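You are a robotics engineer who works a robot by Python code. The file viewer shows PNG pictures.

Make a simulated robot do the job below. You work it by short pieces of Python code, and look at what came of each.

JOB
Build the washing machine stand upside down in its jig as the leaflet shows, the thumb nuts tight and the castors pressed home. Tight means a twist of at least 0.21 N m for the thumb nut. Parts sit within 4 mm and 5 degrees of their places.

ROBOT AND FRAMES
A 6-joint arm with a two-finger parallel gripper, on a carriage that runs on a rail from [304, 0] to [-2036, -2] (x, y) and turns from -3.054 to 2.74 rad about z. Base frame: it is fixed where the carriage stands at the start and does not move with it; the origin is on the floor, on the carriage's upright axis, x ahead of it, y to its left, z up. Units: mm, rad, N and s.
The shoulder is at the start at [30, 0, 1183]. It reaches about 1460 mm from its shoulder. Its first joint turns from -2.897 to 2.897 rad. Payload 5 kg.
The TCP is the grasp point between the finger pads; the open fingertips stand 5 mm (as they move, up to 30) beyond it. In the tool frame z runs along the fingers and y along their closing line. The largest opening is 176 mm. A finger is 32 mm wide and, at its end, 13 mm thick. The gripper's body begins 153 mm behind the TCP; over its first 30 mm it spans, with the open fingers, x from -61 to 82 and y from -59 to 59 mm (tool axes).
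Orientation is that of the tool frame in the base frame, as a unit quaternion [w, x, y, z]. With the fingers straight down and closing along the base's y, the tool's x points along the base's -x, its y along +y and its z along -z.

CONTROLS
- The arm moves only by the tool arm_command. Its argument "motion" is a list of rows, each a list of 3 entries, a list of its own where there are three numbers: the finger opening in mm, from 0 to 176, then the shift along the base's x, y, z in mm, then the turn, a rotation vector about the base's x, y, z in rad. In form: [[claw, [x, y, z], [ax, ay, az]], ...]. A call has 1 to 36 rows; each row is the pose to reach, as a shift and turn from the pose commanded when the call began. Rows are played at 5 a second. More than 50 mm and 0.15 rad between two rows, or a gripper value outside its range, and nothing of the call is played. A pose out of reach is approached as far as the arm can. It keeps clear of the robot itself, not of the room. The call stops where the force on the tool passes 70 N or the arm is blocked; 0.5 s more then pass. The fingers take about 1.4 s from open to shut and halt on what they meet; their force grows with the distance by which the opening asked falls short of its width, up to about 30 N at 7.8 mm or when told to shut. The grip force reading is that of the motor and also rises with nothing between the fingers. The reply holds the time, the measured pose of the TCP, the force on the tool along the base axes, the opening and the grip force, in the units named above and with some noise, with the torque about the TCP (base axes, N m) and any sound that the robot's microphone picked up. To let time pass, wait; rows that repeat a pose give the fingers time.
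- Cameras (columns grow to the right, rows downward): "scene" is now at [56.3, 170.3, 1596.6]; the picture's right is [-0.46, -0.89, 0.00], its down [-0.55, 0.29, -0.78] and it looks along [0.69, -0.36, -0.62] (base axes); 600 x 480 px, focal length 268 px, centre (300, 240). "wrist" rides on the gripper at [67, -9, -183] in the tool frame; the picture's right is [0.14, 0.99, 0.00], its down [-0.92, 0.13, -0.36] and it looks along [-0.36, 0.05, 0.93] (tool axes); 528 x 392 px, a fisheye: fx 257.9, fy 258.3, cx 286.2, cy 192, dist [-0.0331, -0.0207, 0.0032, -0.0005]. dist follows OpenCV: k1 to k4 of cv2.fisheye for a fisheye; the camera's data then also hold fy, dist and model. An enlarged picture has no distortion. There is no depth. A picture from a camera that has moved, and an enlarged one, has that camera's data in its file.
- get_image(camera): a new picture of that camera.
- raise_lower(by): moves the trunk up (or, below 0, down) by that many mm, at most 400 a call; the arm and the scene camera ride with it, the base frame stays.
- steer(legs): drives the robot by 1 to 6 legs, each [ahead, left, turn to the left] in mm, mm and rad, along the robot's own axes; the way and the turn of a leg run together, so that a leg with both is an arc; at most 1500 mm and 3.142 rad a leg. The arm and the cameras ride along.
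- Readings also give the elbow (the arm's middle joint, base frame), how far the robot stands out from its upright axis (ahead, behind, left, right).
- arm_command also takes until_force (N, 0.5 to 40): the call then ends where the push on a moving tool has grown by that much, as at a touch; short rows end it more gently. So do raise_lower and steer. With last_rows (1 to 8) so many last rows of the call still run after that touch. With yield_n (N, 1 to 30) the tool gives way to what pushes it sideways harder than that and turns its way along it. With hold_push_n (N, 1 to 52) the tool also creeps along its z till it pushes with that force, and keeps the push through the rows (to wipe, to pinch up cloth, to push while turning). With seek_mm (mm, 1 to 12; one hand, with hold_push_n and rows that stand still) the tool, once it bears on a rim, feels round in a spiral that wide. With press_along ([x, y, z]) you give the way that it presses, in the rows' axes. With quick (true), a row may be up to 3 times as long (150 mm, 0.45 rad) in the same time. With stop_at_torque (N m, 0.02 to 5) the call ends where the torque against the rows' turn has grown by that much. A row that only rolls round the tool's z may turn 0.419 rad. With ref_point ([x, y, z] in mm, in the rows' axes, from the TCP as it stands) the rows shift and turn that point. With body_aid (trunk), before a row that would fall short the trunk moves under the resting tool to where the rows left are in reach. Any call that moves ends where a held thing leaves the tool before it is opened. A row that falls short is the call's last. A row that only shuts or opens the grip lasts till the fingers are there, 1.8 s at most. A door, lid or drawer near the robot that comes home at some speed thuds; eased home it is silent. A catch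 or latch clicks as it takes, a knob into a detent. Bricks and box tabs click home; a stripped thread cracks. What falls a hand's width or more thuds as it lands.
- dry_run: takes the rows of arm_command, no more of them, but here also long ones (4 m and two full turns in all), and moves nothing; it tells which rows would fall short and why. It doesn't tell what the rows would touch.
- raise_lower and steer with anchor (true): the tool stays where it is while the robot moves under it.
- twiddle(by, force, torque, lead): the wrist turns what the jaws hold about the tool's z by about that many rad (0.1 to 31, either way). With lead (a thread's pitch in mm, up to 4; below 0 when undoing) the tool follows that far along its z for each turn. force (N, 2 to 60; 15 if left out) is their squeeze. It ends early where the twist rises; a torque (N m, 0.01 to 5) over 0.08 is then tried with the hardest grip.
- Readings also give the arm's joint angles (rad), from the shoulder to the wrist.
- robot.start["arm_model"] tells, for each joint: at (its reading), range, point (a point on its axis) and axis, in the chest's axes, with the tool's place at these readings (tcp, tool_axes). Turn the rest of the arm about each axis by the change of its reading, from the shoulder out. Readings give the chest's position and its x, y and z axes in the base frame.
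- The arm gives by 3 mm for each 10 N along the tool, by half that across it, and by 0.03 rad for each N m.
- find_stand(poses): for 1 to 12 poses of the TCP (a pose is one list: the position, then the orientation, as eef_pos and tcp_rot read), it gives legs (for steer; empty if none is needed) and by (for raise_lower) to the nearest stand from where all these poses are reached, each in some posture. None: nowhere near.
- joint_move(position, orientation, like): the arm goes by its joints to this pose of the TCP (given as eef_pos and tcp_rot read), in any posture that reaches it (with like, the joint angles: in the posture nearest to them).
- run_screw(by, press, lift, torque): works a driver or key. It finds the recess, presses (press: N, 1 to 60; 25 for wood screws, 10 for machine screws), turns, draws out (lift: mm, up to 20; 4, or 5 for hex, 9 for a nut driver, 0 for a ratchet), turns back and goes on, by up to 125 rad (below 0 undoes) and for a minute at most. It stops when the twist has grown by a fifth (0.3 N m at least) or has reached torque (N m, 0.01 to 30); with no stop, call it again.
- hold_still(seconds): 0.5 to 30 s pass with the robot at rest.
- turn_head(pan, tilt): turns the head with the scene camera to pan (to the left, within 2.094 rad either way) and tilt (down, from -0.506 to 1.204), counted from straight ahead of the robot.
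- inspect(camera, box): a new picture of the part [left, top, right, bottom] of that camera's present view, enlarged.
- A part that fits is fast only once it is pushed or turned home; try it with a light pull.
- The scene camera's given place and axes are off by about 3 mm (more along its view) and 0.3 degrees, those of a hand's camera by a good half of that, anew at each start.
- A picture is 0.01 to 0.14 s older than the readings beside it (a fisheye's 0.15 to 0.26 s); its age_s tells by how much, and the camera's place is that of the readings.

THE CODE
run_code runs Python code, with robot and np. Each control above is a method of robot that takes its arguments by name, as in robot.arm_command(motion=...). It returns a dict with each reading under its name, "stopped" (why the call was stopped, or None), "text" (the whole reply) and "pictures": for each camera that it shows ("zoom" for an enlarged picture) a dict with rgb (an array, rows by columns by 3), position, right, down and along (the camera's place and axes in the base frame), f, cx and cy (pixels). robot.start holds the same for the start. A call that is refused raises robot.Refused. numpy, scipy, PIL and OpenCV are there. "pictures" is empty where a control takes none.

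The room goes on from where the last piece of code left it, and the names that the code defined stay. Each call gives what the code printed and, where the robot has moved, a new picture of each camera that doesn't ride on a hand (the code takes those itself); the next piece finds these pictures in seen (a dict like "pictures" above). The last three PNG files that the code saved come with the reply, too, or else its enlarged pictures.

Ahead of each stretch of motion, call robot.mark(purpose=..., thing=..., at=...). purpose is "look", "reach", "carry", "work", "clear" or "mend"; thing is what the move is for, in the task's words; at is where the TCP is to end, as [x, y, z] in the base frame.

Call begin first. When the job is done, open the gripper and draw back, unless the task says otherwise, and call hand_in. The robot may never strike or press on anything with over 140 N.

Request:
begin()

```text
The code runs in /workdir/runs/start0.
clock: 0.0
eef_pos: [424.9, -671.1, 1150.4]
tcp_rot: [0.0, 0.0, 1.0, -0.001]
contact_force: [0.4, -1.1, 0.6]
wrist_torque: [0.03, 0.0, 0.0]
opening: 175.9
grip_force: 0.2
joint angles: [1.038, 0.534, 0.0, 1.656, 0.0, 0.951, -1.038]
elbow: [217.2, -317.0, 1720.5]
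trunk travel left (down, up): [-150.0, 200.0]
robot x, y, heading: [1.9, -3.6, 0.0]
stands out: [534.0, 2266.0, 359.0, 791.0]
chest position: [-0.1, 0.9, 1182.8]
chest axes: [[1.0, 0.0, 0.0], [0.0, 1.0, 0.0], [0.0, 0.0, 1.0]]
head pan, tilt: [-0.48, 0.67]
at 0 s; pictures: scene
```

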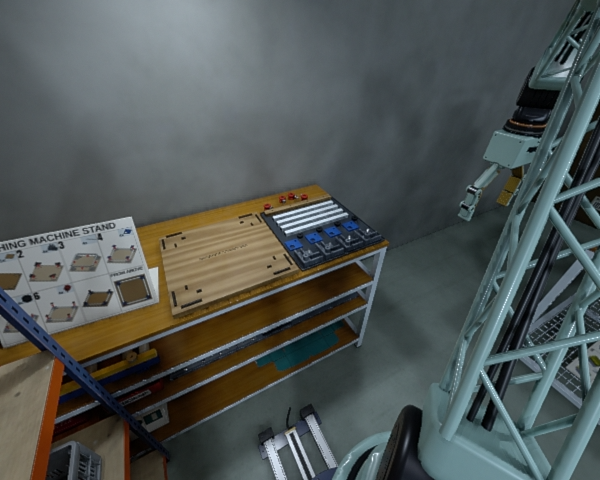

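```python
from PIL import Image
import numpy as np, json
print({k:v for k,v in robot.start.items() if k not in ('pictures',)})
def save(p,name):
    Image.fromarray(p['rgb']).save(name)
r=robot.inspect(camera='scene',box=[0,210,170,350]); print(r['text']); z1=r['pictures']['zoom']; save(z1,'a.png')
r=robot.inspect(camera='scene',box=[250,180,400,280]); z2=r['pictures']['zoom']; save(z2,'b.png')
r=robot.inspect(camera='scene',box=[150,200,310,325]); z3=r['pictures']['zoom']; save(z3,'c.png')
print({k:v for k,v in z1.items() if k!='rgb'}, z1['rgb'].shape)
```

```text
{'stopped': None, 'text': 'clock: 0.0\neef_pos: [424.9, -671.1, 1150.4]\ntcp_rot: [0.0, 0.0, 1.0, -0.001]\ncontact_force: [0.4, -1.1, 0.6]\nwrist_torque: [0.03, 0.0, 0.0]\nopening: 175.9\ngrip_force: 0.2\njoint angles: [1.038, 0.534, 0.0, 1.656, 0.0, 0.951, -1.038]\nelbow: [217.2, -317.0, 1720.5]\ntrunk travel left (down, up): [-150.0, 200.0]\nrobot x, y, heading: [1.9, -3.6, 0.0]\nstands out: [534.0, 2266.0, 359.0, 791.0]\nchest position: [-0.1, 0.9, 1182.8]\nchest axes: [[1.0, 0.0, 0.0], [0.0, 1.0, 0.0], [0.0, 0.0, 1.0]]\nhead pan, tilt: [-0.48, 0.67]', 'clock': 0.0, 'eef_pos': [424.9, -671.1, 1150.4], 'tcp_rot': [0.0, 0.0, 1.0, -0.001], 'contact_force': [0.4, -1.1, 0.6], 'wrist_torque': [0.03, 0.0, 0.0], 'opening': 175.9, 'grip_force': 0.2, 'joint angles': [1.038, 0.534, 0.0, 1.656, 0.0, 0.951, -1.038], 'elbow': [217.2, -317.0, 1720.5], 'trunk travel left (down, up)': [-150.0, 200.0], 'robot x, y, heading': [1.9, -3.6, 0.0], 'stands out': [534.0, 2266.0, 359.0, 791.0], 'chest position': [-0.1, 0.9, 1182.8], 'chest axes': [[1.0, 0.0, 0.0], [0.0, 1.0, 0.0], [0.0, 0.0, 1.0]], 'head pan, tilt': [-0.48, 0.67], 'arm_model': {'at': [1.03865, 0.5332, 0.0, 1.65632, 0.0, 0.95208, -1.03865], 'range': [[-2.86234, 2.86234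], [-1.46608, 2.05949], [0.0, 0.0], [0.03491, 2.56563], [-2.86234, 2.86234], [-2.00713, 2.00713], [-3.00197, 3.00197]], 'point': [[30.0, 0.0, -178.0], [30.0, 0.0, 0.0], [80.3, -85.4, 167.8], [217.2, -318.0, 536.5], [292.7, -446.1, 485.9], [424.8, -670.7, 300.3], [424.8, -670.6, 230.3]], 'axis': [[0.0, 0.0, -1.0], [0.8617, 0.5073, 0.0], [0.0, 0.0, 0.0], [0.8617, 0.5073, 0.0], [0.4133, -0.7019, -0.5801], [0.8617, 0.5074, 0.0], [-0.0001, 0.0001, -1.0]], 'slides': [False, False, False, False, False, False, False], 'tcp': [424.8, -670.6, -32.7], 'tool_axes': [[-1.0, 0.0, 0.0001], [0.0, 1.0, 0.0001], [-0.0001, 0.0001, -1.0]]}}
3.43 times; it has an f, cx and cy of its own
{'position': array([  56.3,  170.3, 1596.6]), 'right': array([-0.4618, -0.887 ,  0.    ]), 'down': array([-0.5515,  0.2871, -0.7832]), 'along': array([ 0.6947, -0.3617, -0.6217]), 'f': 918.1, 'cx': 1028.6, 'cy': 102.9, 'age_s': 0.037} (480, 600, 3)
at 0 s; pictures: a.png, b.png, c.png
```

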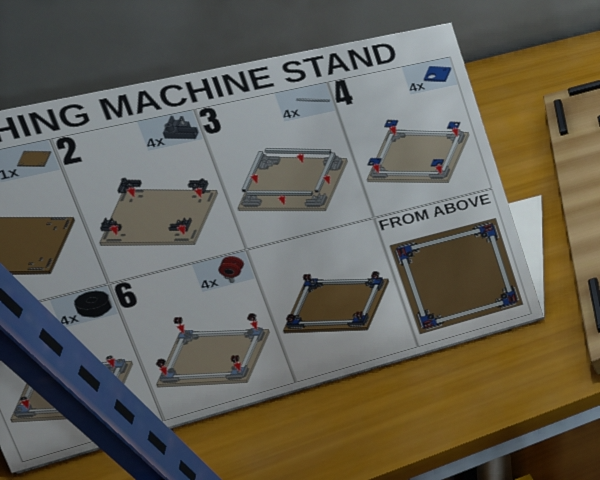

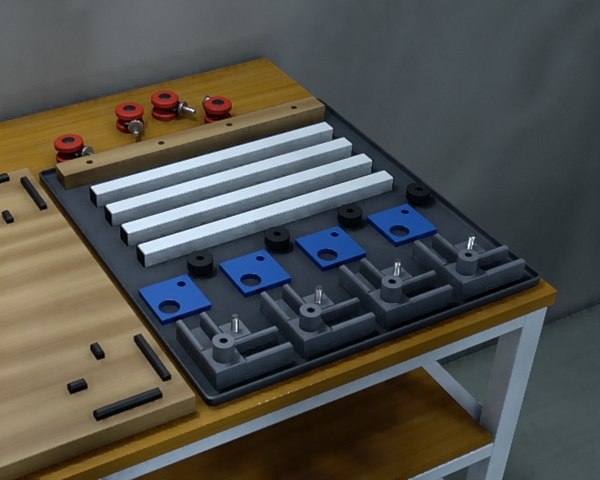

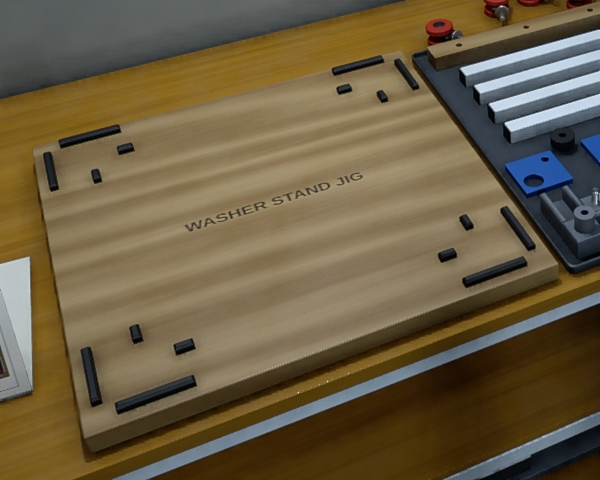

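```python
def zoom(box,name=None,cam='scene'):
    r=robot.inspect(camera=cam,box=box); z=r['pictures']['zoom']
    if name: save(z,name)
    return z
zoom([10,225,100,295],'a.png');zoom([70,215,160,315],'b.png');zoom([0,275,90,345],'c.png')
```

```text
at 0 s; pictures: a.png, b.png, c.png
```

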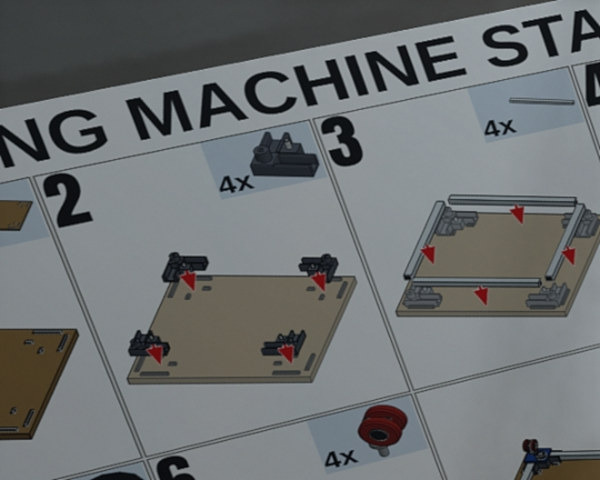

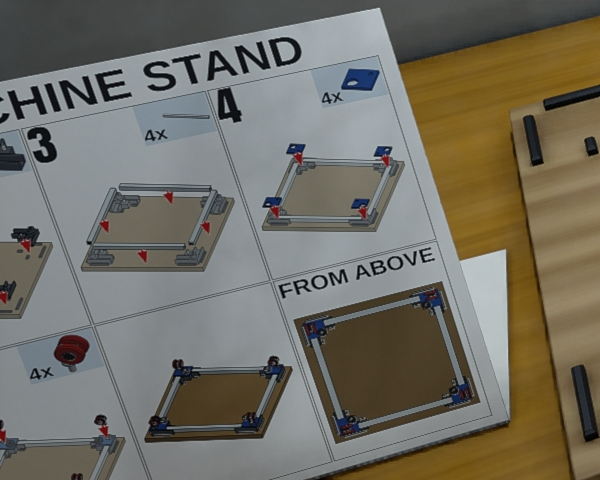

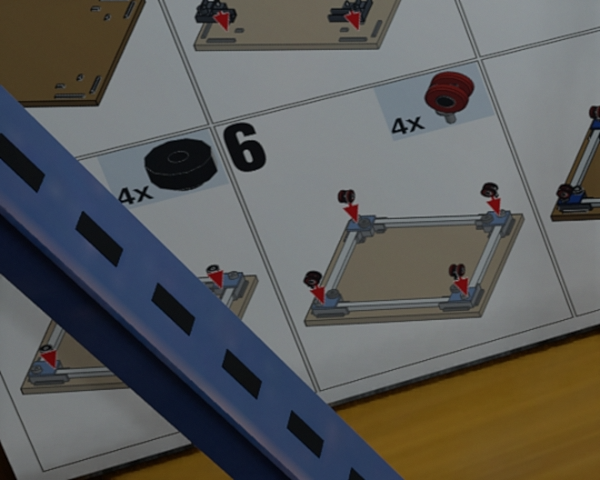

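```python
import cv2
def ray(p,u,v):
    if p.get('model') and 'fish' in str(p.get('model')):
        K=np.array([[p['f'],0,p['cx']],[0,p['fy'],p['cy']],[0,0,1.]])
        x,y=cv2.fisheye.undistortPoints(np.array([[[u,v]]],float),K,np.array(p['dist'],float))[0,0]
    else:
        x=(u-p['cx'])/p['f']; y=(v-p['cy'])/p.get('fy',p['f'])
    d=np.array(p['along'])+x*np.array(p['right'])+y*np.array(p['down'])
    return np.array(p['position'],float),d/np.linalg.norm(d)
def onz(p,u,v,z):
    o,d=ray(p,u,v); return o+d*(z-o[2])/d[2]
def proj(p,X):
    X=np.atleast_2d(np.array(X,float))-np.array(p['position'])
    c=np.stack([X@p['right'],X@p['down'],X@p['along']],1)
    if p.get('model') and 'fish' in str(p.get('model')):
        K=np.array([[p['f'],0,p['cx']],[0,p['fy'],p['cy']],[0,0,1.]])
        return cv2.fisheye.distortPoints((c[:,:2]/c[:,2:])[None],K,np.array(p['dist'],float))[0]
    return np.stack([p['cx']+p['f']*c[:,0]/c[:,2],p['cy']+p.get('fy',p['f'])*c[:,1]/c[:,2]],1)
def tri(obs):
    A=np.zeros((3,3));b=np.zeros(3);R=[]
    for p,u,v in obs:
        o,d=ray(p,u,v);M=np.eye(3)-np.outer(d,d);A+=M;b+=M@o;R.append((o,M))
    X=np.linalg.solve(A,b)
    return X,[round(float(np.linalg.norm(M@(X-o))),1) for o,M in R]
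np.set_printoptions(precision=1,suppress=True,linewidth=150)
S0=robot.get_image(camera='scene')['pictures']['scene']
print({k:v for k,v in S0.items() if k!='rgb'})
print(onz(S0,360,346,0))
for z in (700,750,800,850,900): print(z,onz(S0,387,243,z),onz(S0,317,185,z),onz(S0,172,312,z))
W0=robot.get_image(camera='wrist')['pictures']['wrist']
print({k:v for k,v in W0.items() if k!='rgb'})
save(W0,'a.png')
zoom([330,210,400,270],'b.png');zoom([330,290,400,360],'c.png')
```

```text
{'position': array([  56.3,  170.3, 1596.6]), 'right': array([-0.5, -0.9,  0. ]), 'down': array([-0.6,  0.3, -0.8]), 'along': array([ 0.7, -0.4, -0.6]), 'f': 267.8, 'cx': 300.0, 'cy': 240.0, 'age_s': 0.037}
[ 695.4 -595.3    0. ]
700 [ 822.1 -749.3  700. ] [1571.2 -757.7  700. ] [882.7 320.5 700. ]
750 [ 779.4 -698.   750. ] [1486.7 -705.9  750. ] [836.7 312.1 750. ]
800 [ 736.7 -646.7  800. ] [1402.2 -654.2  800. ] [790.6 303.8 800. ]
850 [ 694.  -595.4  850. ] [1317.8 -602.4  850. ] [744.5 295.4 850. ]
900 [ 651.3 -544.2  900. ] [1233.3 -550.7  900. ] [698.4 287.  900. ]
{'position': array([ 357.2, -680.1, 1332.8]), 'right': array([-0.1,  1. , -0. ]), 'down': array([0.9, 0.1, 0.4]), 'along': array([ 0.4,  0.1, -0.9]), 'f': 257.9, 'cx': 286.2, 'cy': 192.0, 'fy': 258.3, 'dist': array([-0., -0.,  0., -0.]), 'model': 'fisheye', 'age_s': 0.203}
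at 0 s; pictures: a.png, b.png, c.png
```

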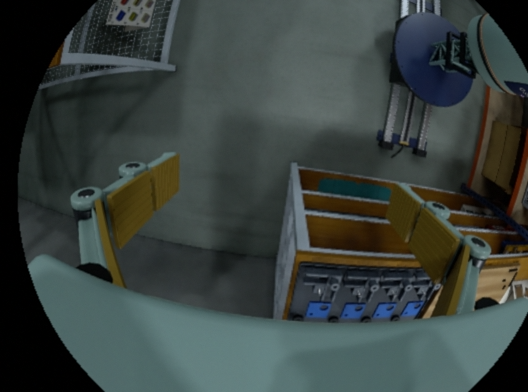

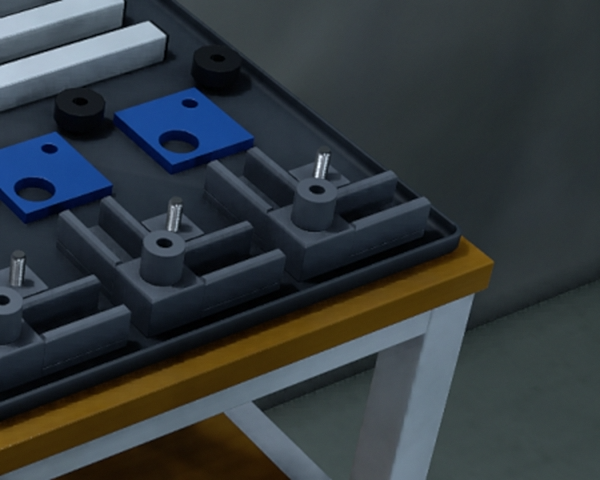

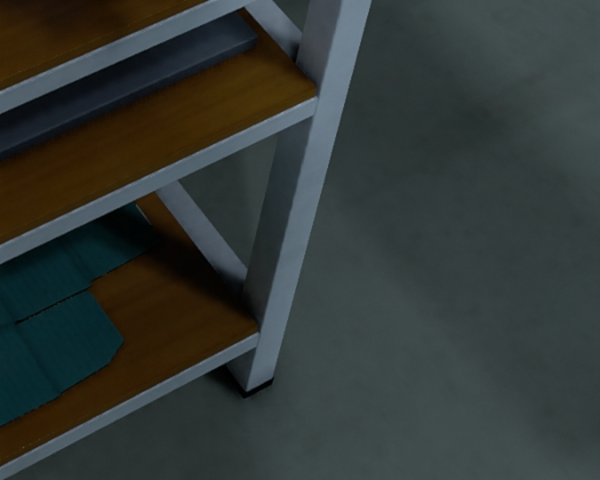

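```python
np.set_printoptions(precision=2,suppress=True,linewidth=150)
def mosaic(x0,y0,nx,ny,cam='scene'):
    T=[[zoom([x0+100*i,y0+80*j,x0+100*(i+1),y0+80*(j+1)],cam=cam) for i in range(nx)] for j in range(ny)]
    p=dict(T[0][0]); p['rgb']=np.vstack([np.hstack([t['rgb'] for t in row]) for row in T])
    return p,T
M0,T=mosaic(100,170,3,2)
for row in T:
    for t in row: print(t['f'],t['cx'],t['cy'],t['rgb'].shape)
def crop(p,box,name,s=1,gain=1.0,grid=0):
    im=Image.fromarray(np.clip(p['rgb'].astype(float)*gain,0,255).astype(np.uint8)).crop(box)
    if s!=1: im=im.resize((int(im.width*s),int(im.height*s)),Image.LANCZOS)
    im.save(name)
save(M0,'a.png')
crop(M0,(1100,250,1750,620),'b.png',2,1.6)
crop(M0,(950,100,1350,300),'c.png',3,1.6)
```

```text
1606.6 1200.0 420.0 (480, 600, 3)
1606.6 600.0 420.0 (480, 600, 3)
1606.6 0.0 420.0 (480, 600, 3)
1606.6 1200.0 -60.0 (480, 600, 3)
1606.6 600.0 -60.0 (480, 600, 3)
1606.6 0.0 -60.0 (480, 600, 3)
at 0 s; pictures: a.png, b.png, c.png
```

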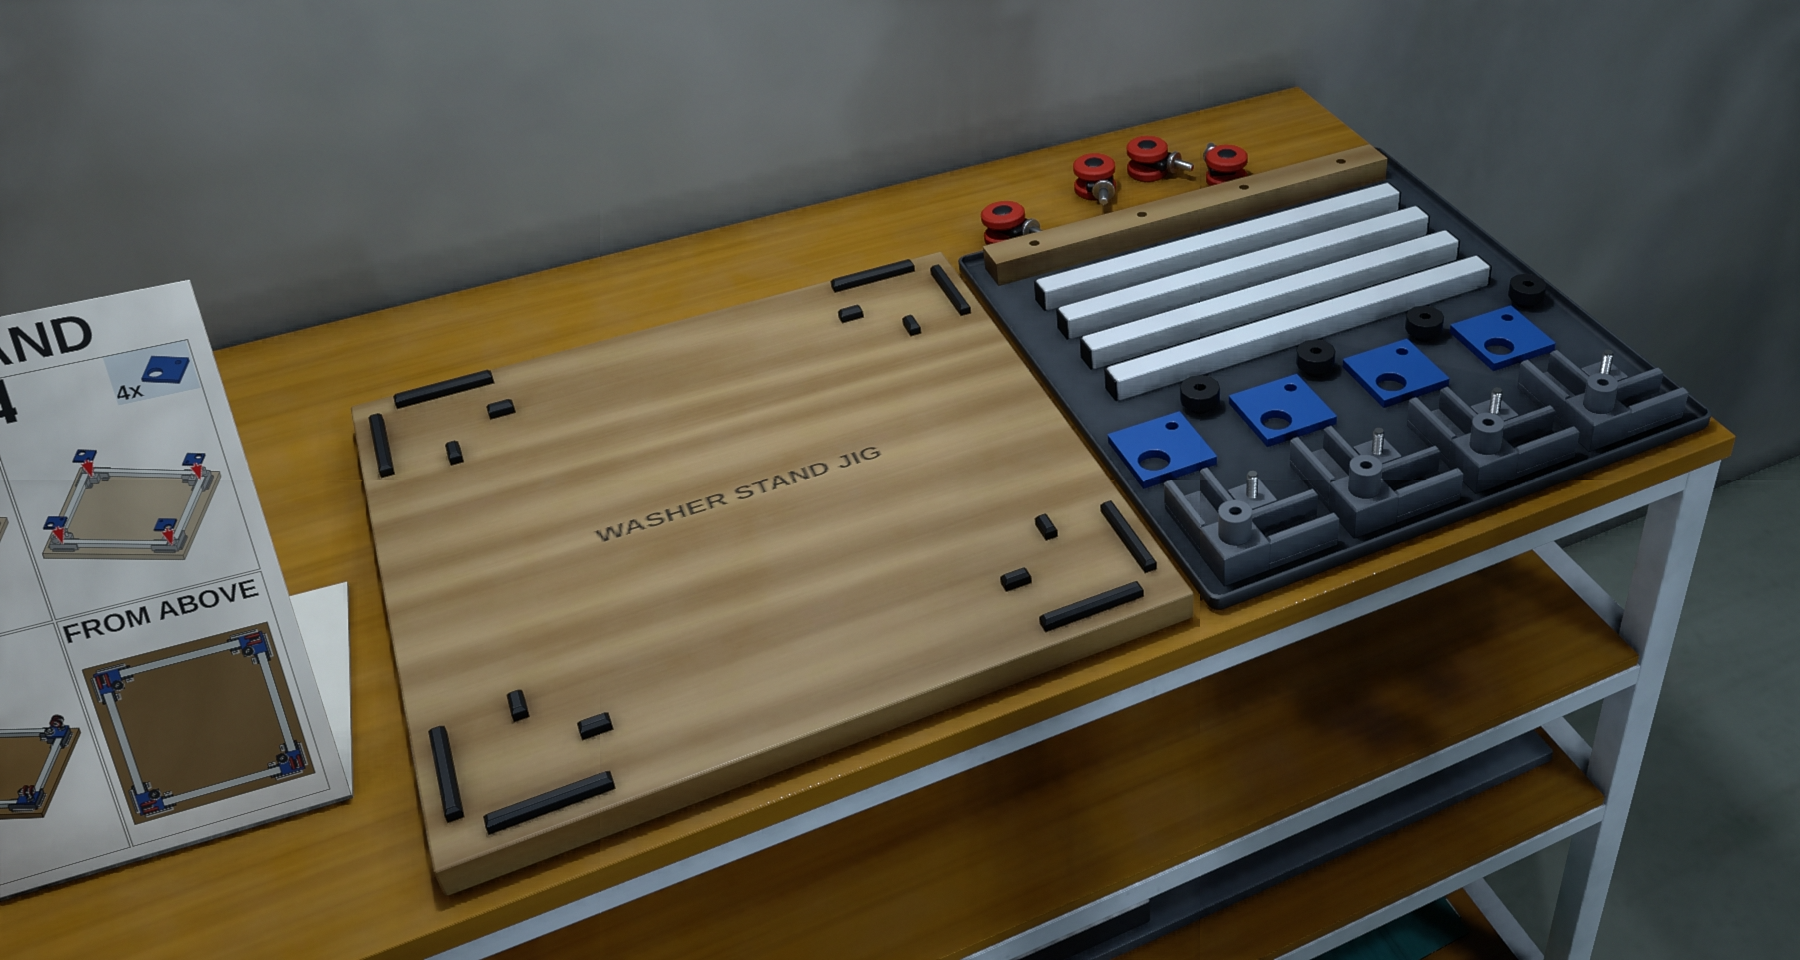

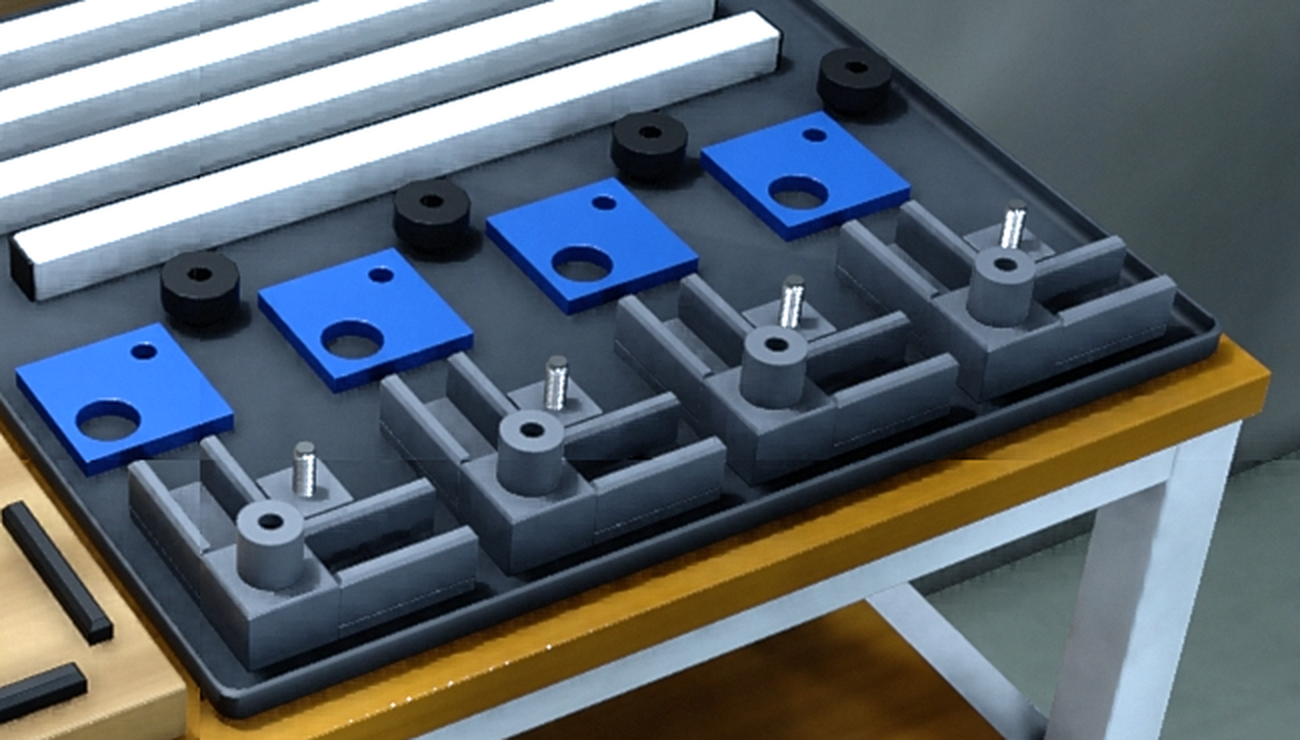

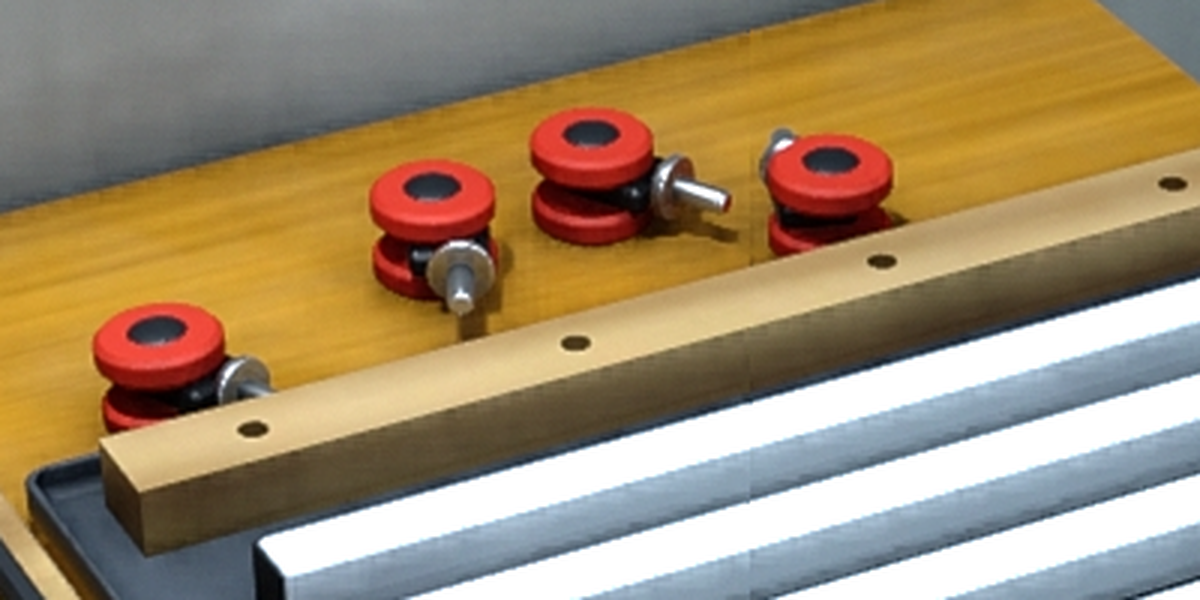

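```python
z=zoom([105,265,160,312]); crop(z,(0,0,600,480),'a.png',2,1.7)
Wz=zoom([290,255,378,321],cam='wrist'); crop(Wz,(0,0,528,392),'b.png',2,1.3)
Wz2=zoom([360,255,448,321],cam='wrist'); crop(Wz2,(0,0,528,392),'c.png',2,1.3)
print({k:v for k,v in Wz.items() if k!='rgb'},Wz['rgb'].shape)
```

```text
{'position': array([ 357.2, -680.1, 1332.8]), 'right': array([-0.14,  0.99, -0.  ]), 'down': array([0.92, 0.13, 0.36]), 'along': array([ 0.36,  0.05, -0.93]), 'f': 1314.0, 'cx': -20.1, 'cy': -284.8, 'age_s': 0.203} (528, 528, 3)
at 0 s; pictures: a.png, b.png, c.png
```

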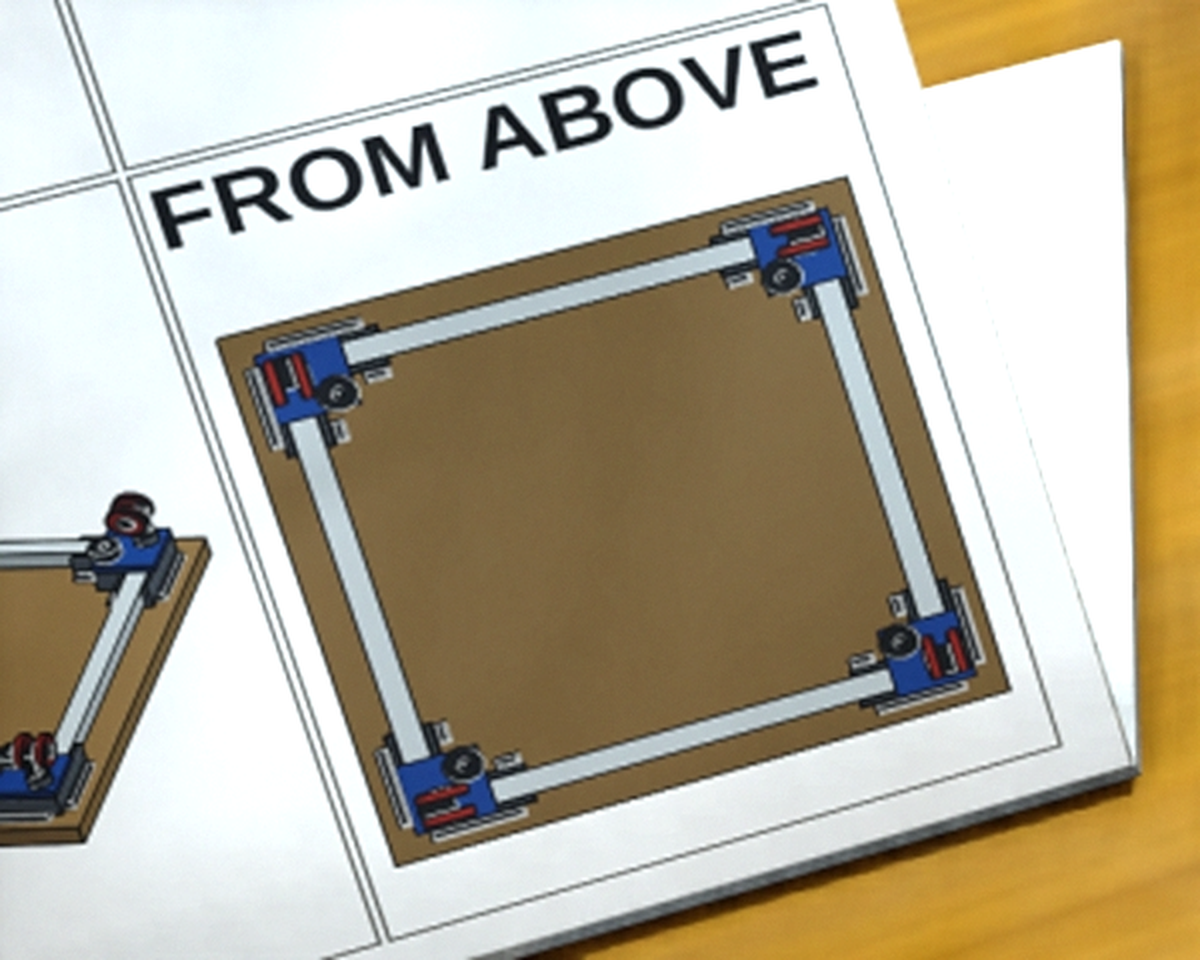

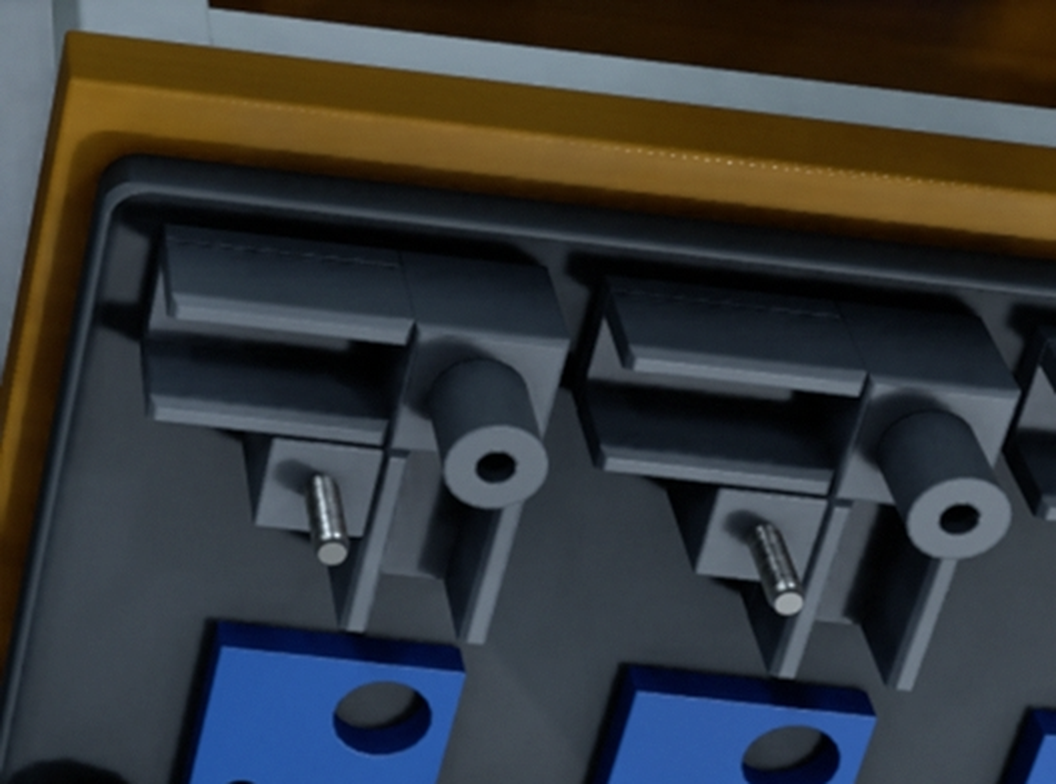

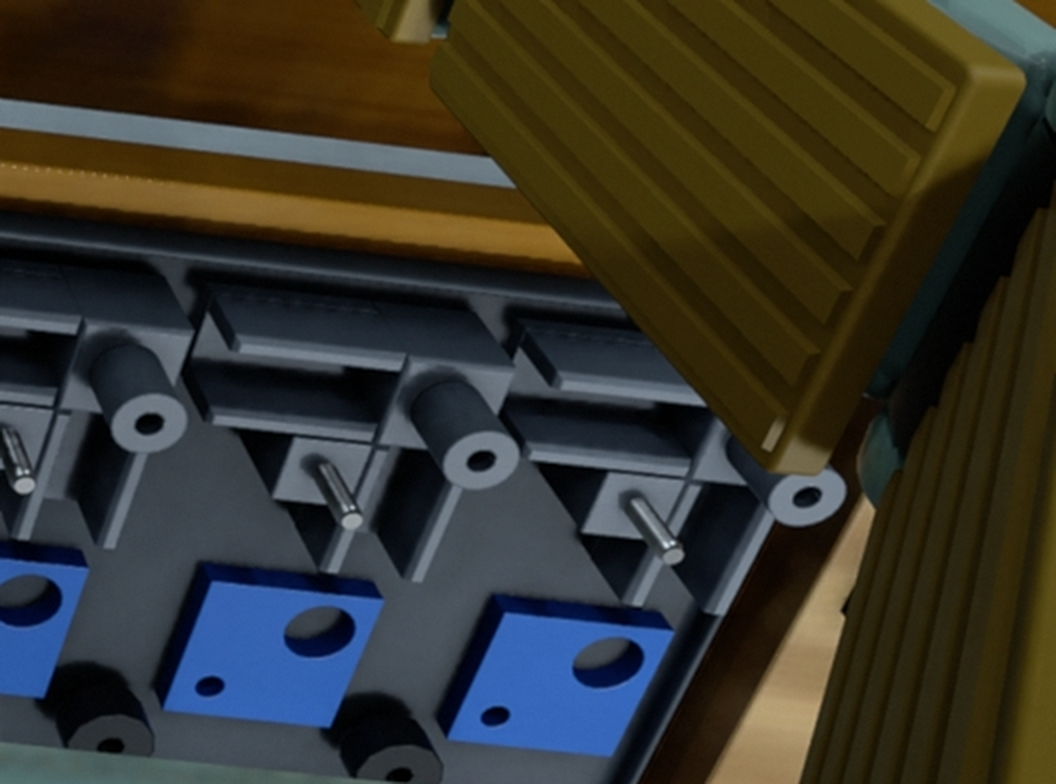

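```python
m=lambda u,v:(M0,1100+u/2,250+v/2)
w1=lambda u,v:(Wz,u/2,v/2); w2=lambda u,v:(Wz2,u/2,v/2)
for n,a,b in [('Aboss',m(270,521),w2(807,495)),('Astud',m(305,448),w2(672,555)),('Bboss',m(532,430),w2(481,460)),('Bstud',m(557,361),w2(351,520)),
 ('Cboss',m(776,345),w1(959,519)),('Cstud',m(794,281),w1(788,602)),('Dboss',m(1005,264),w1(496,466)),('Dstud',m(1017,204),w1(332,552)),
 ('plA big',m(107,420),w2(608,662)),('plA small',m(144,351),w2(495,716)),('plB big',m(352,340),w2(320,631)),('plB small',m(381,274),w2(209,686)),
 ('table corner',m(1270,372),w1(66,72)),('D blockcorner top',m(986,346),w1(569,343)),('D blockcorner bottom',m(982,400),w1(547,266)),('nutA',m(199,274),w2(398,775))]:
    print(n,*tri([a,b]))
```

```text
Aboss [ 740.89 -212.43  897.42] [1.2, 1.2]
Astud [ 770.16 -241.57  895.56] [0.9, 0.9]
Bboss [ 740.72 -312.81  897.76] [0.9, 0.9]
Bstud [ 770.19 -341.71  895.79] [1.0, 1.0]
Cboss [ 740.71 -412.85  897.98] [0.6, 0.6]
Cstud [ 769.94 -441.83  895.96] [0.7, 0.7]
Dboss [ 740.43 -512.99  898.34] [0.9, 0.9]
Dstud [ 769.58 -542.11  896.55] [0.8, 0.8]
plA big [ 853.8  -207.85  858.52] [1.2, 1.2]
plA small [ 882.73 -237.2   858.81] [1.2, 1.2]
plB big [ 853.18 -308.22  858.87] [1.1, 1.1]
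plB small [ 882.65 -337.64  859.01] [1.2, 1.2]
table corner [ 693.17 -609.54  845.52] [1.5, 1.5]
D blockcorner top [ 724.61 -496.27  877.29] [1.5, 1.5]
D blockcorner bottom [ 722.29 -496.76  854.28] [1.0, 1.0]
nutA [ 902.17 -270.13  869.44] [1.3, 1.3]
at 0 s; pictures: none, as the robot has not moved
```

```python
from scipy.spatial.transform import Rotation as Rot
print('jig',[onz(M0,u,v,866) for u,v in [(353,408),(945,252),(1193,596),(437,875)]])
print('castors',[onz(M0,u,v,885) for u,v in [(1003,210),(1094,162),(1147,144),(1227,153)]])
print('tubes',[onz(M0,u,v,872) for u,v in [(1110,374),(1484,262),(1040,285),(1393,188)]])
print('shelf foot',onz(S0,165,455,0), 'table back',onz(M0,1297,87,847),onz(M0,215,350,847))
print('shelf edge',[onz(S0,62,358,z) for z in (600,800,1000)])
AM=robot.start['arm_model']
def fk(q,chest=np.array([0,0,1182.8]),Rc=np.eye(3)):
    R=np.eye(3);t=np.zeros(3);pts=[]
    for i in range(7):
        a=np.array(AM['axis'][i],float);p=np.array(AM['point'][i],float)
        pts.append(chest+Rc@(R@p+t))
        if np.linalg.norm(a)<.5: continue
        Ri=Rot.from_rotvec(a/np.linalg.norm(a)*(q[i]-AM['at'][i])).as_matrix()
        t=t+R@(p-Ri@p);R=R@Ri
    return chest+Rc@(R@np.array(AM['tcp'])+t),Rc@R@np.array(AM['tool_axes']).T,pts
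from scipy.optimize import least_squares
lo=np.array([r[0] for r in AM['range']]);hi=np.array([r[1] for r in AM['range']]);idx=[0,1,3,4,5,6]
def ik(P,R,q0,chest):
    def f(x):
        q=np.zeros(7);q[idx]=x;p,r,_=fk(q,chest)
        return np.r_[p-P,300*Rot.from_matrix(r@R.T).as_rotvec()]
    s=least_squares(f,np.clip(np.array(q0)[idx],lo[idx]+1e-3,hi[idx]-1e-3),bounds=(lo[idx],hi[idx]))
    q=np.zeros(7);q[idx]=s.x;return q,np.linalg.norm(s.fun)
def Rdown(yaw): return Rot.from_rotvec([0,0,yaw]).as_matrix()@np.diag([-1.,1,-1])
q0=np.array(robot.start['joint angles'])
print(fk(q0)[:2])
for P in [(740,-212,890),(740,-513,890),(740,260,890),(1180,260,890),(1180,-150,890),(1240,-500,880),(740,-130,1050)]:
    for cx in (250,304): print(P,cx,*ik(np.array(P,float),Rdown(0),q0,np.array([cx,0,1182.8])))
```

```text
jig [array([1174.15,  293.42,  866.  ]), array([1173.81, -169.33,  866.  ]), array([ 713.37, -166.74,  866.  ]), array([712.69, 292.3 , 866.  ])]
castors [array([1184.57, -227.7 ,  885.  ]), array([1223.91, -330.88,  885.  ]), array([1231.72, -387.35,  885.  ]), array([1183.46, -443.98,  885.  ])]
tubes [array([ 946.65, -216.9 ,  872.  ]), array([ 944.03, -557.03,  872.  ]), array([1082.19, -217.48,  872.  ]), array([1080.46, -555.88,  872.  ])]
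shelf foot [675.2  573.69   0.  ] table back [1330.96 -604.42  847.  ] [1334.42  386.68  847.  ]
shelf edge [array([944.98, 740.45, 600.  ]), array([766.64, 626.03, 800.  ]), array([ 588.3 ,  511.61, 1000.  ])]
(array([ 425.5 , -670.79, 1149.61]), array([[-1.,  0.,  0.],
       [-0.,  1., -0.],
       [-0., -0., -1.]]))
(740, -212, 890) 250 [ 0.43  0.62  0.    2.42 -0.    0.1  -0.43] 4.248039591105255e-13
(740, -212, 890) 304 [ 0.48  0.6   0.    2.52 -0.    0.02 -0.48] 3.9020476055884506e-13
(740, -513, 890) 250 [ 0.84  0.73  0.    2.02 -0.    0.4  -0.84] 2.0181755656721853e-13
(740, -513, 890) 304 [ 0.9   0.7   0.    2.1  -0.    0.34 -0.9 ] 1.8241336164686945e-12
(740, 260, 890) 250 [-0.51  0.63  0.    2.37 -0.    0.14  0.51] 4.144002068197794e-13
(740, 260, 890) 304 [-0.57  0.61  0.    2.47 -0.    0.06  0.57] 3.603378323808422e-13
(1180, 260, 890) 250 [-0.28  0.97  0.    1.35  0.    0.82  0.28] 2.7406781408388635e-13
(1180, 260, 890) 304 [-0.3   0.91  0.    1.51  0.    0.72  0.3 ] 4.1597203639269037e-13
(1180, -150, 890) 250 [ 0.17  0.94  0.    1.43  0.    0.77 -0.17] 2.30748402085487e-13
(1180, -150, 890) 304 [ 0.18  0.88  0.    1.58  0.    0.68 -0.18] 1.280927849518421e-13
(1240, -500, 880) 250 [ 0.48  1.24  0.    0.71  0.    1.18 -0.48] 2.152301752020919e-12
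(1240, -500, 880) 304 [ 0.5   1.14  0.    0.97  0.    1.03 -0.5 ] 5.749007255963794e-13
(740, -130, 1050) 250 [ 0.28  0.3   0.    2.4  -0.    0.44 -0.28] 3.513052056929901e-13
(740, -130, 1050) 304 [ 0.31  0.25  0.    2.5  -0.    0.39 -0.31] 3.3574861794791695e-13
at 0 s; pictures: none, as the robot has not moved
```

```python
robot.mark(purpose='reach',thing='corner blocks and jig',at=[605,-671,1150])
r=robot.steer(legs=[[180,0,0]]); print(r['text'])
last=r
M1,T=mosaic(50,190,4,3)
save(M1,'a.png')
```

```text
clock: 1.7
eef_pos: [604.7, -671.4, 1148.8]
tcp_rot: [-0.001, 0.001, 1.0, -0.001]
contact_force: [-0.1, -0.4, 0.1]
wrist_torque: [-0.01, 0.03, 0.0]
opening: 175.9
grip_force: 0.0
joint angles: [1.038, 0.534, 0.0, 1.656, -0.002, 0.953, -1.038]
elbow: [396.1, -319.3, 1718.6]
trunk travel left (down, up): [-150.0, 200.0]
robot x, y, heading: [182.4, -0.9, -0.0]
stands out: [492.0, 2448.0, 358.0, 791.0]
chest position: [181.7, -1.0, 1182.7]
chest axes: [[1.0, -0.0018, -0.0001], [0.0018, 1.0, 0.0], [0.0001, 0.0, 1.0]]
head pan, tilt: [-0.48, 0.67]
at 2 s; pictures: scene
```

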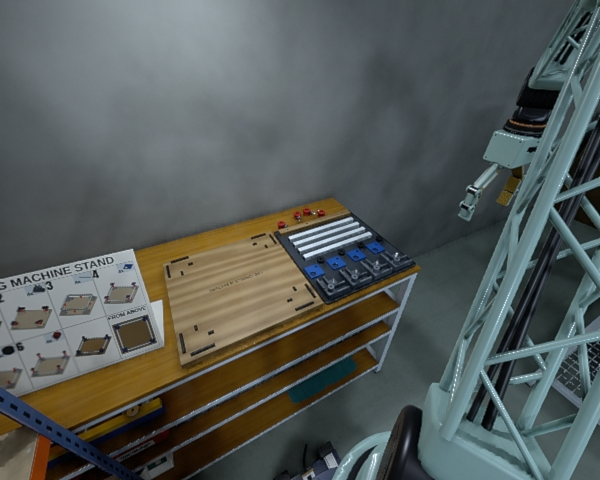

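View /workdir/runs/start0/a.png

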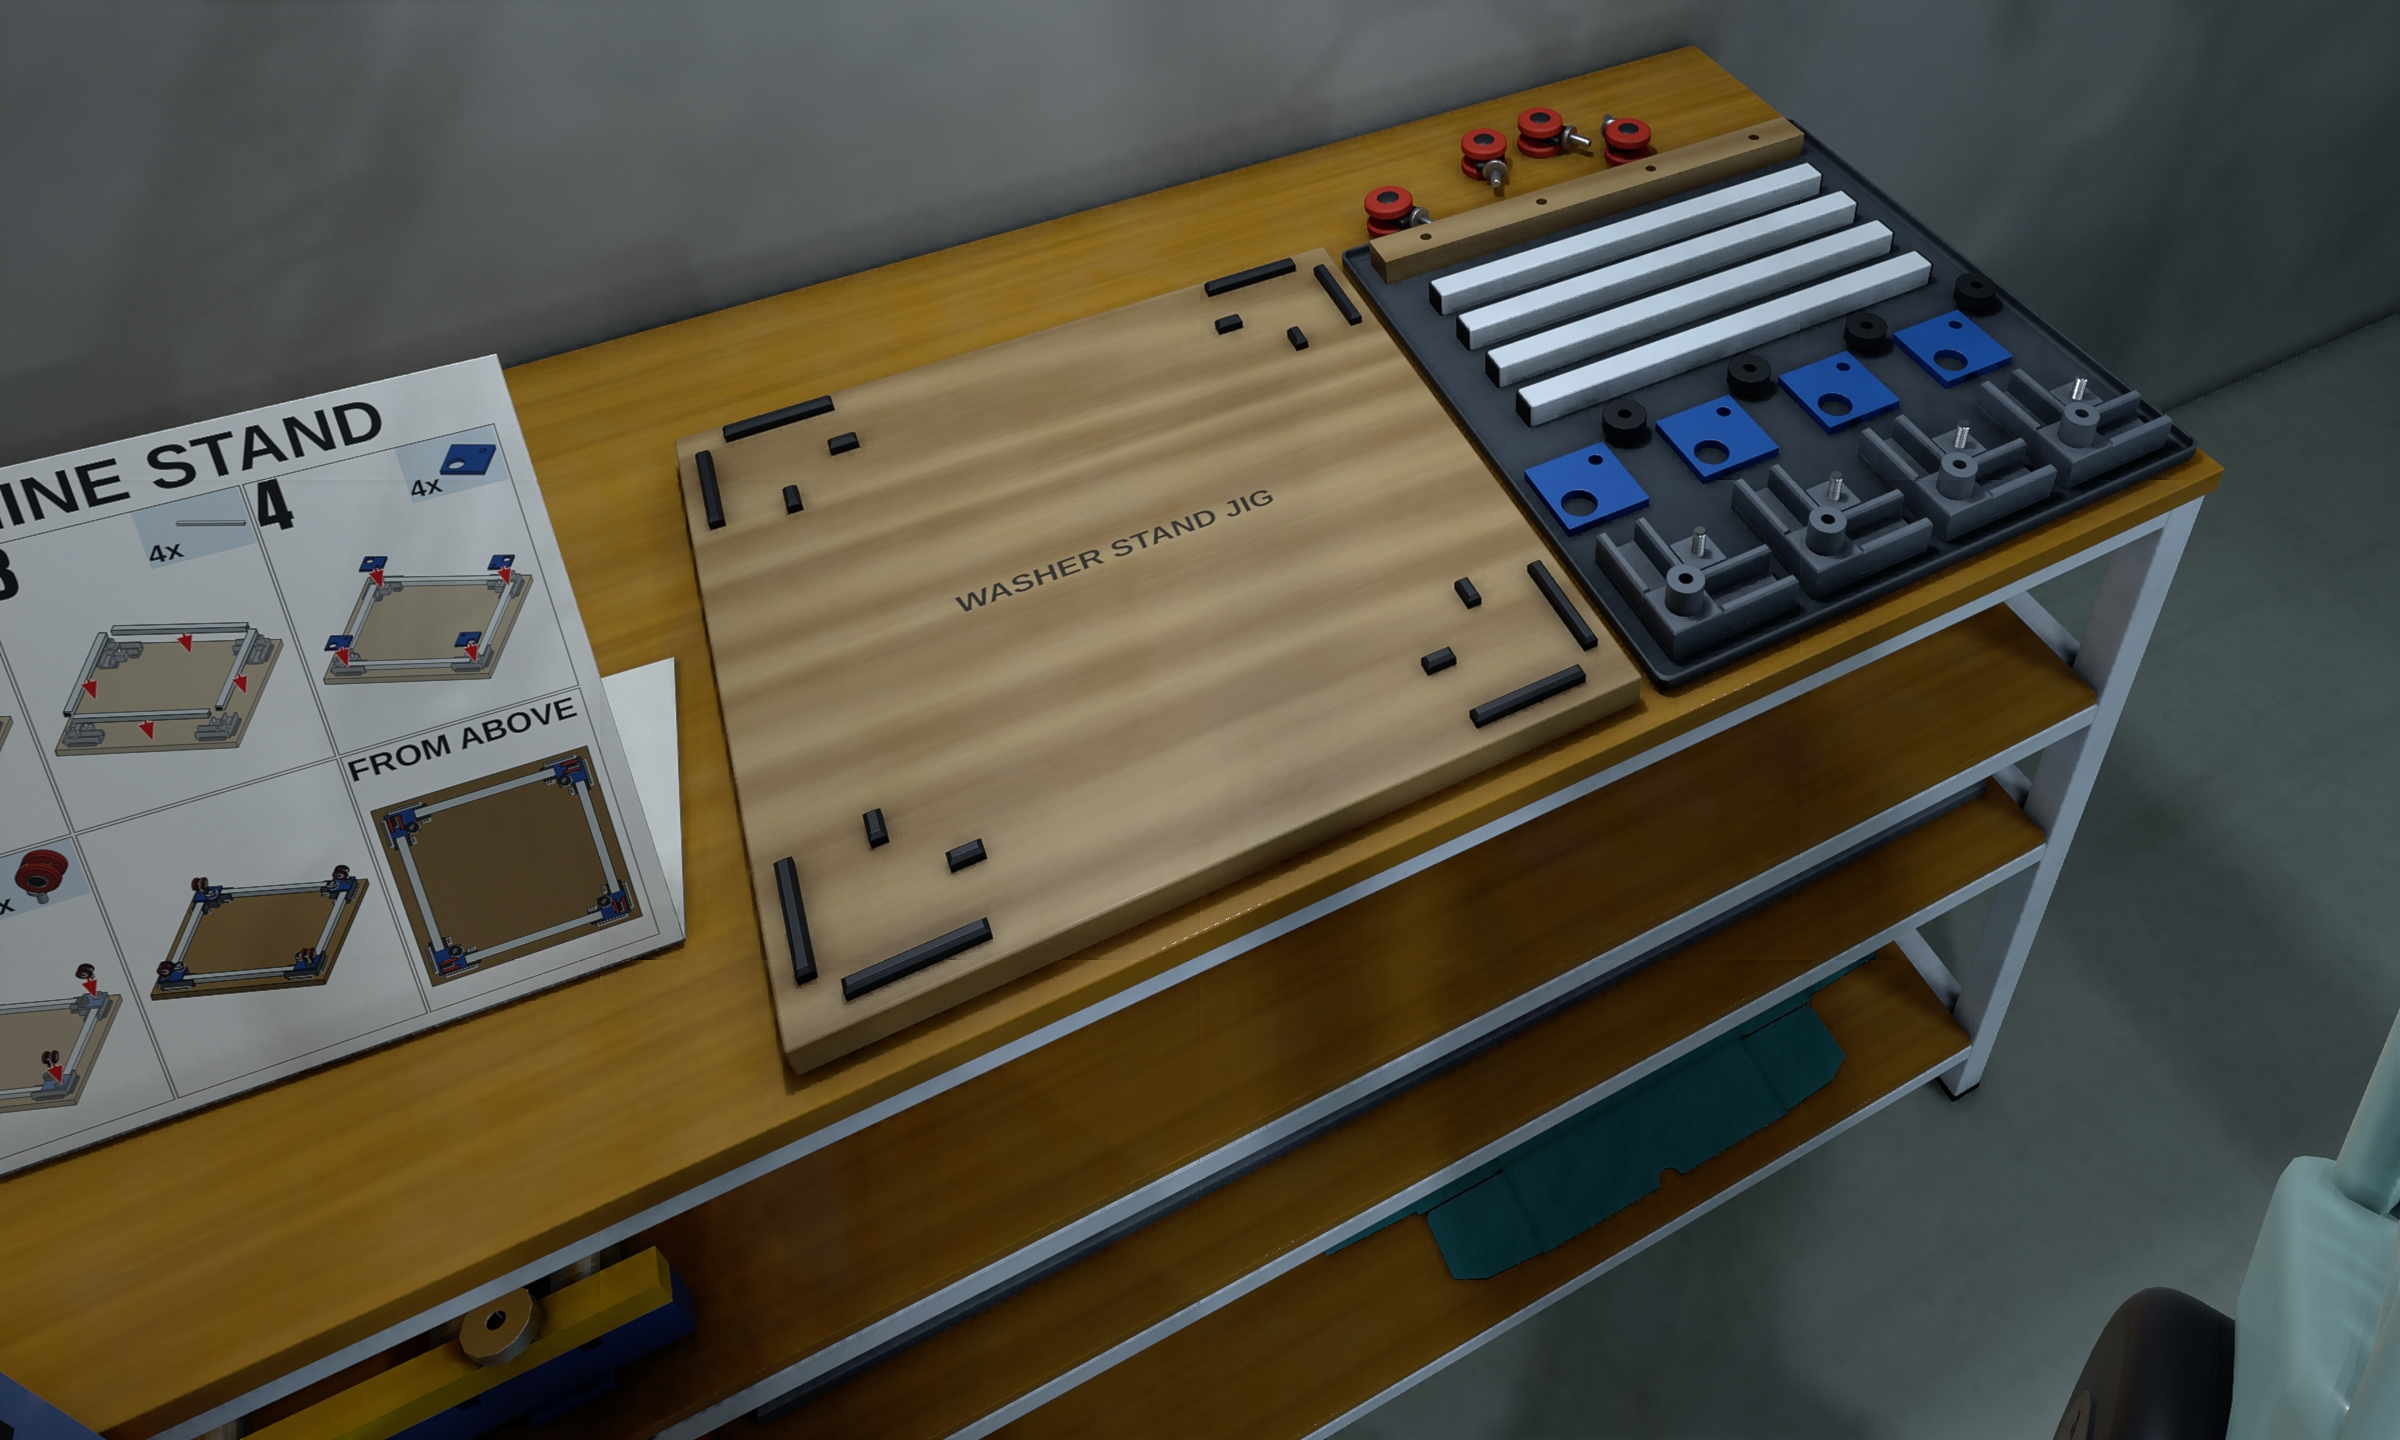

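```python
z=zoom([-0,320,90,400]); crop(z,(0,0,600,480),'d.png',2,1.7)
W1=robot.get_image(camera='wrist')['pictures']['wrist']; crop(W1,(0,0,528,392),'e.png',2)
crop(M1,(1400,50,2300,750),'f.png',2,1.5)
```

```text
at 2 s; pictures: d.png, e.png, f.png
```

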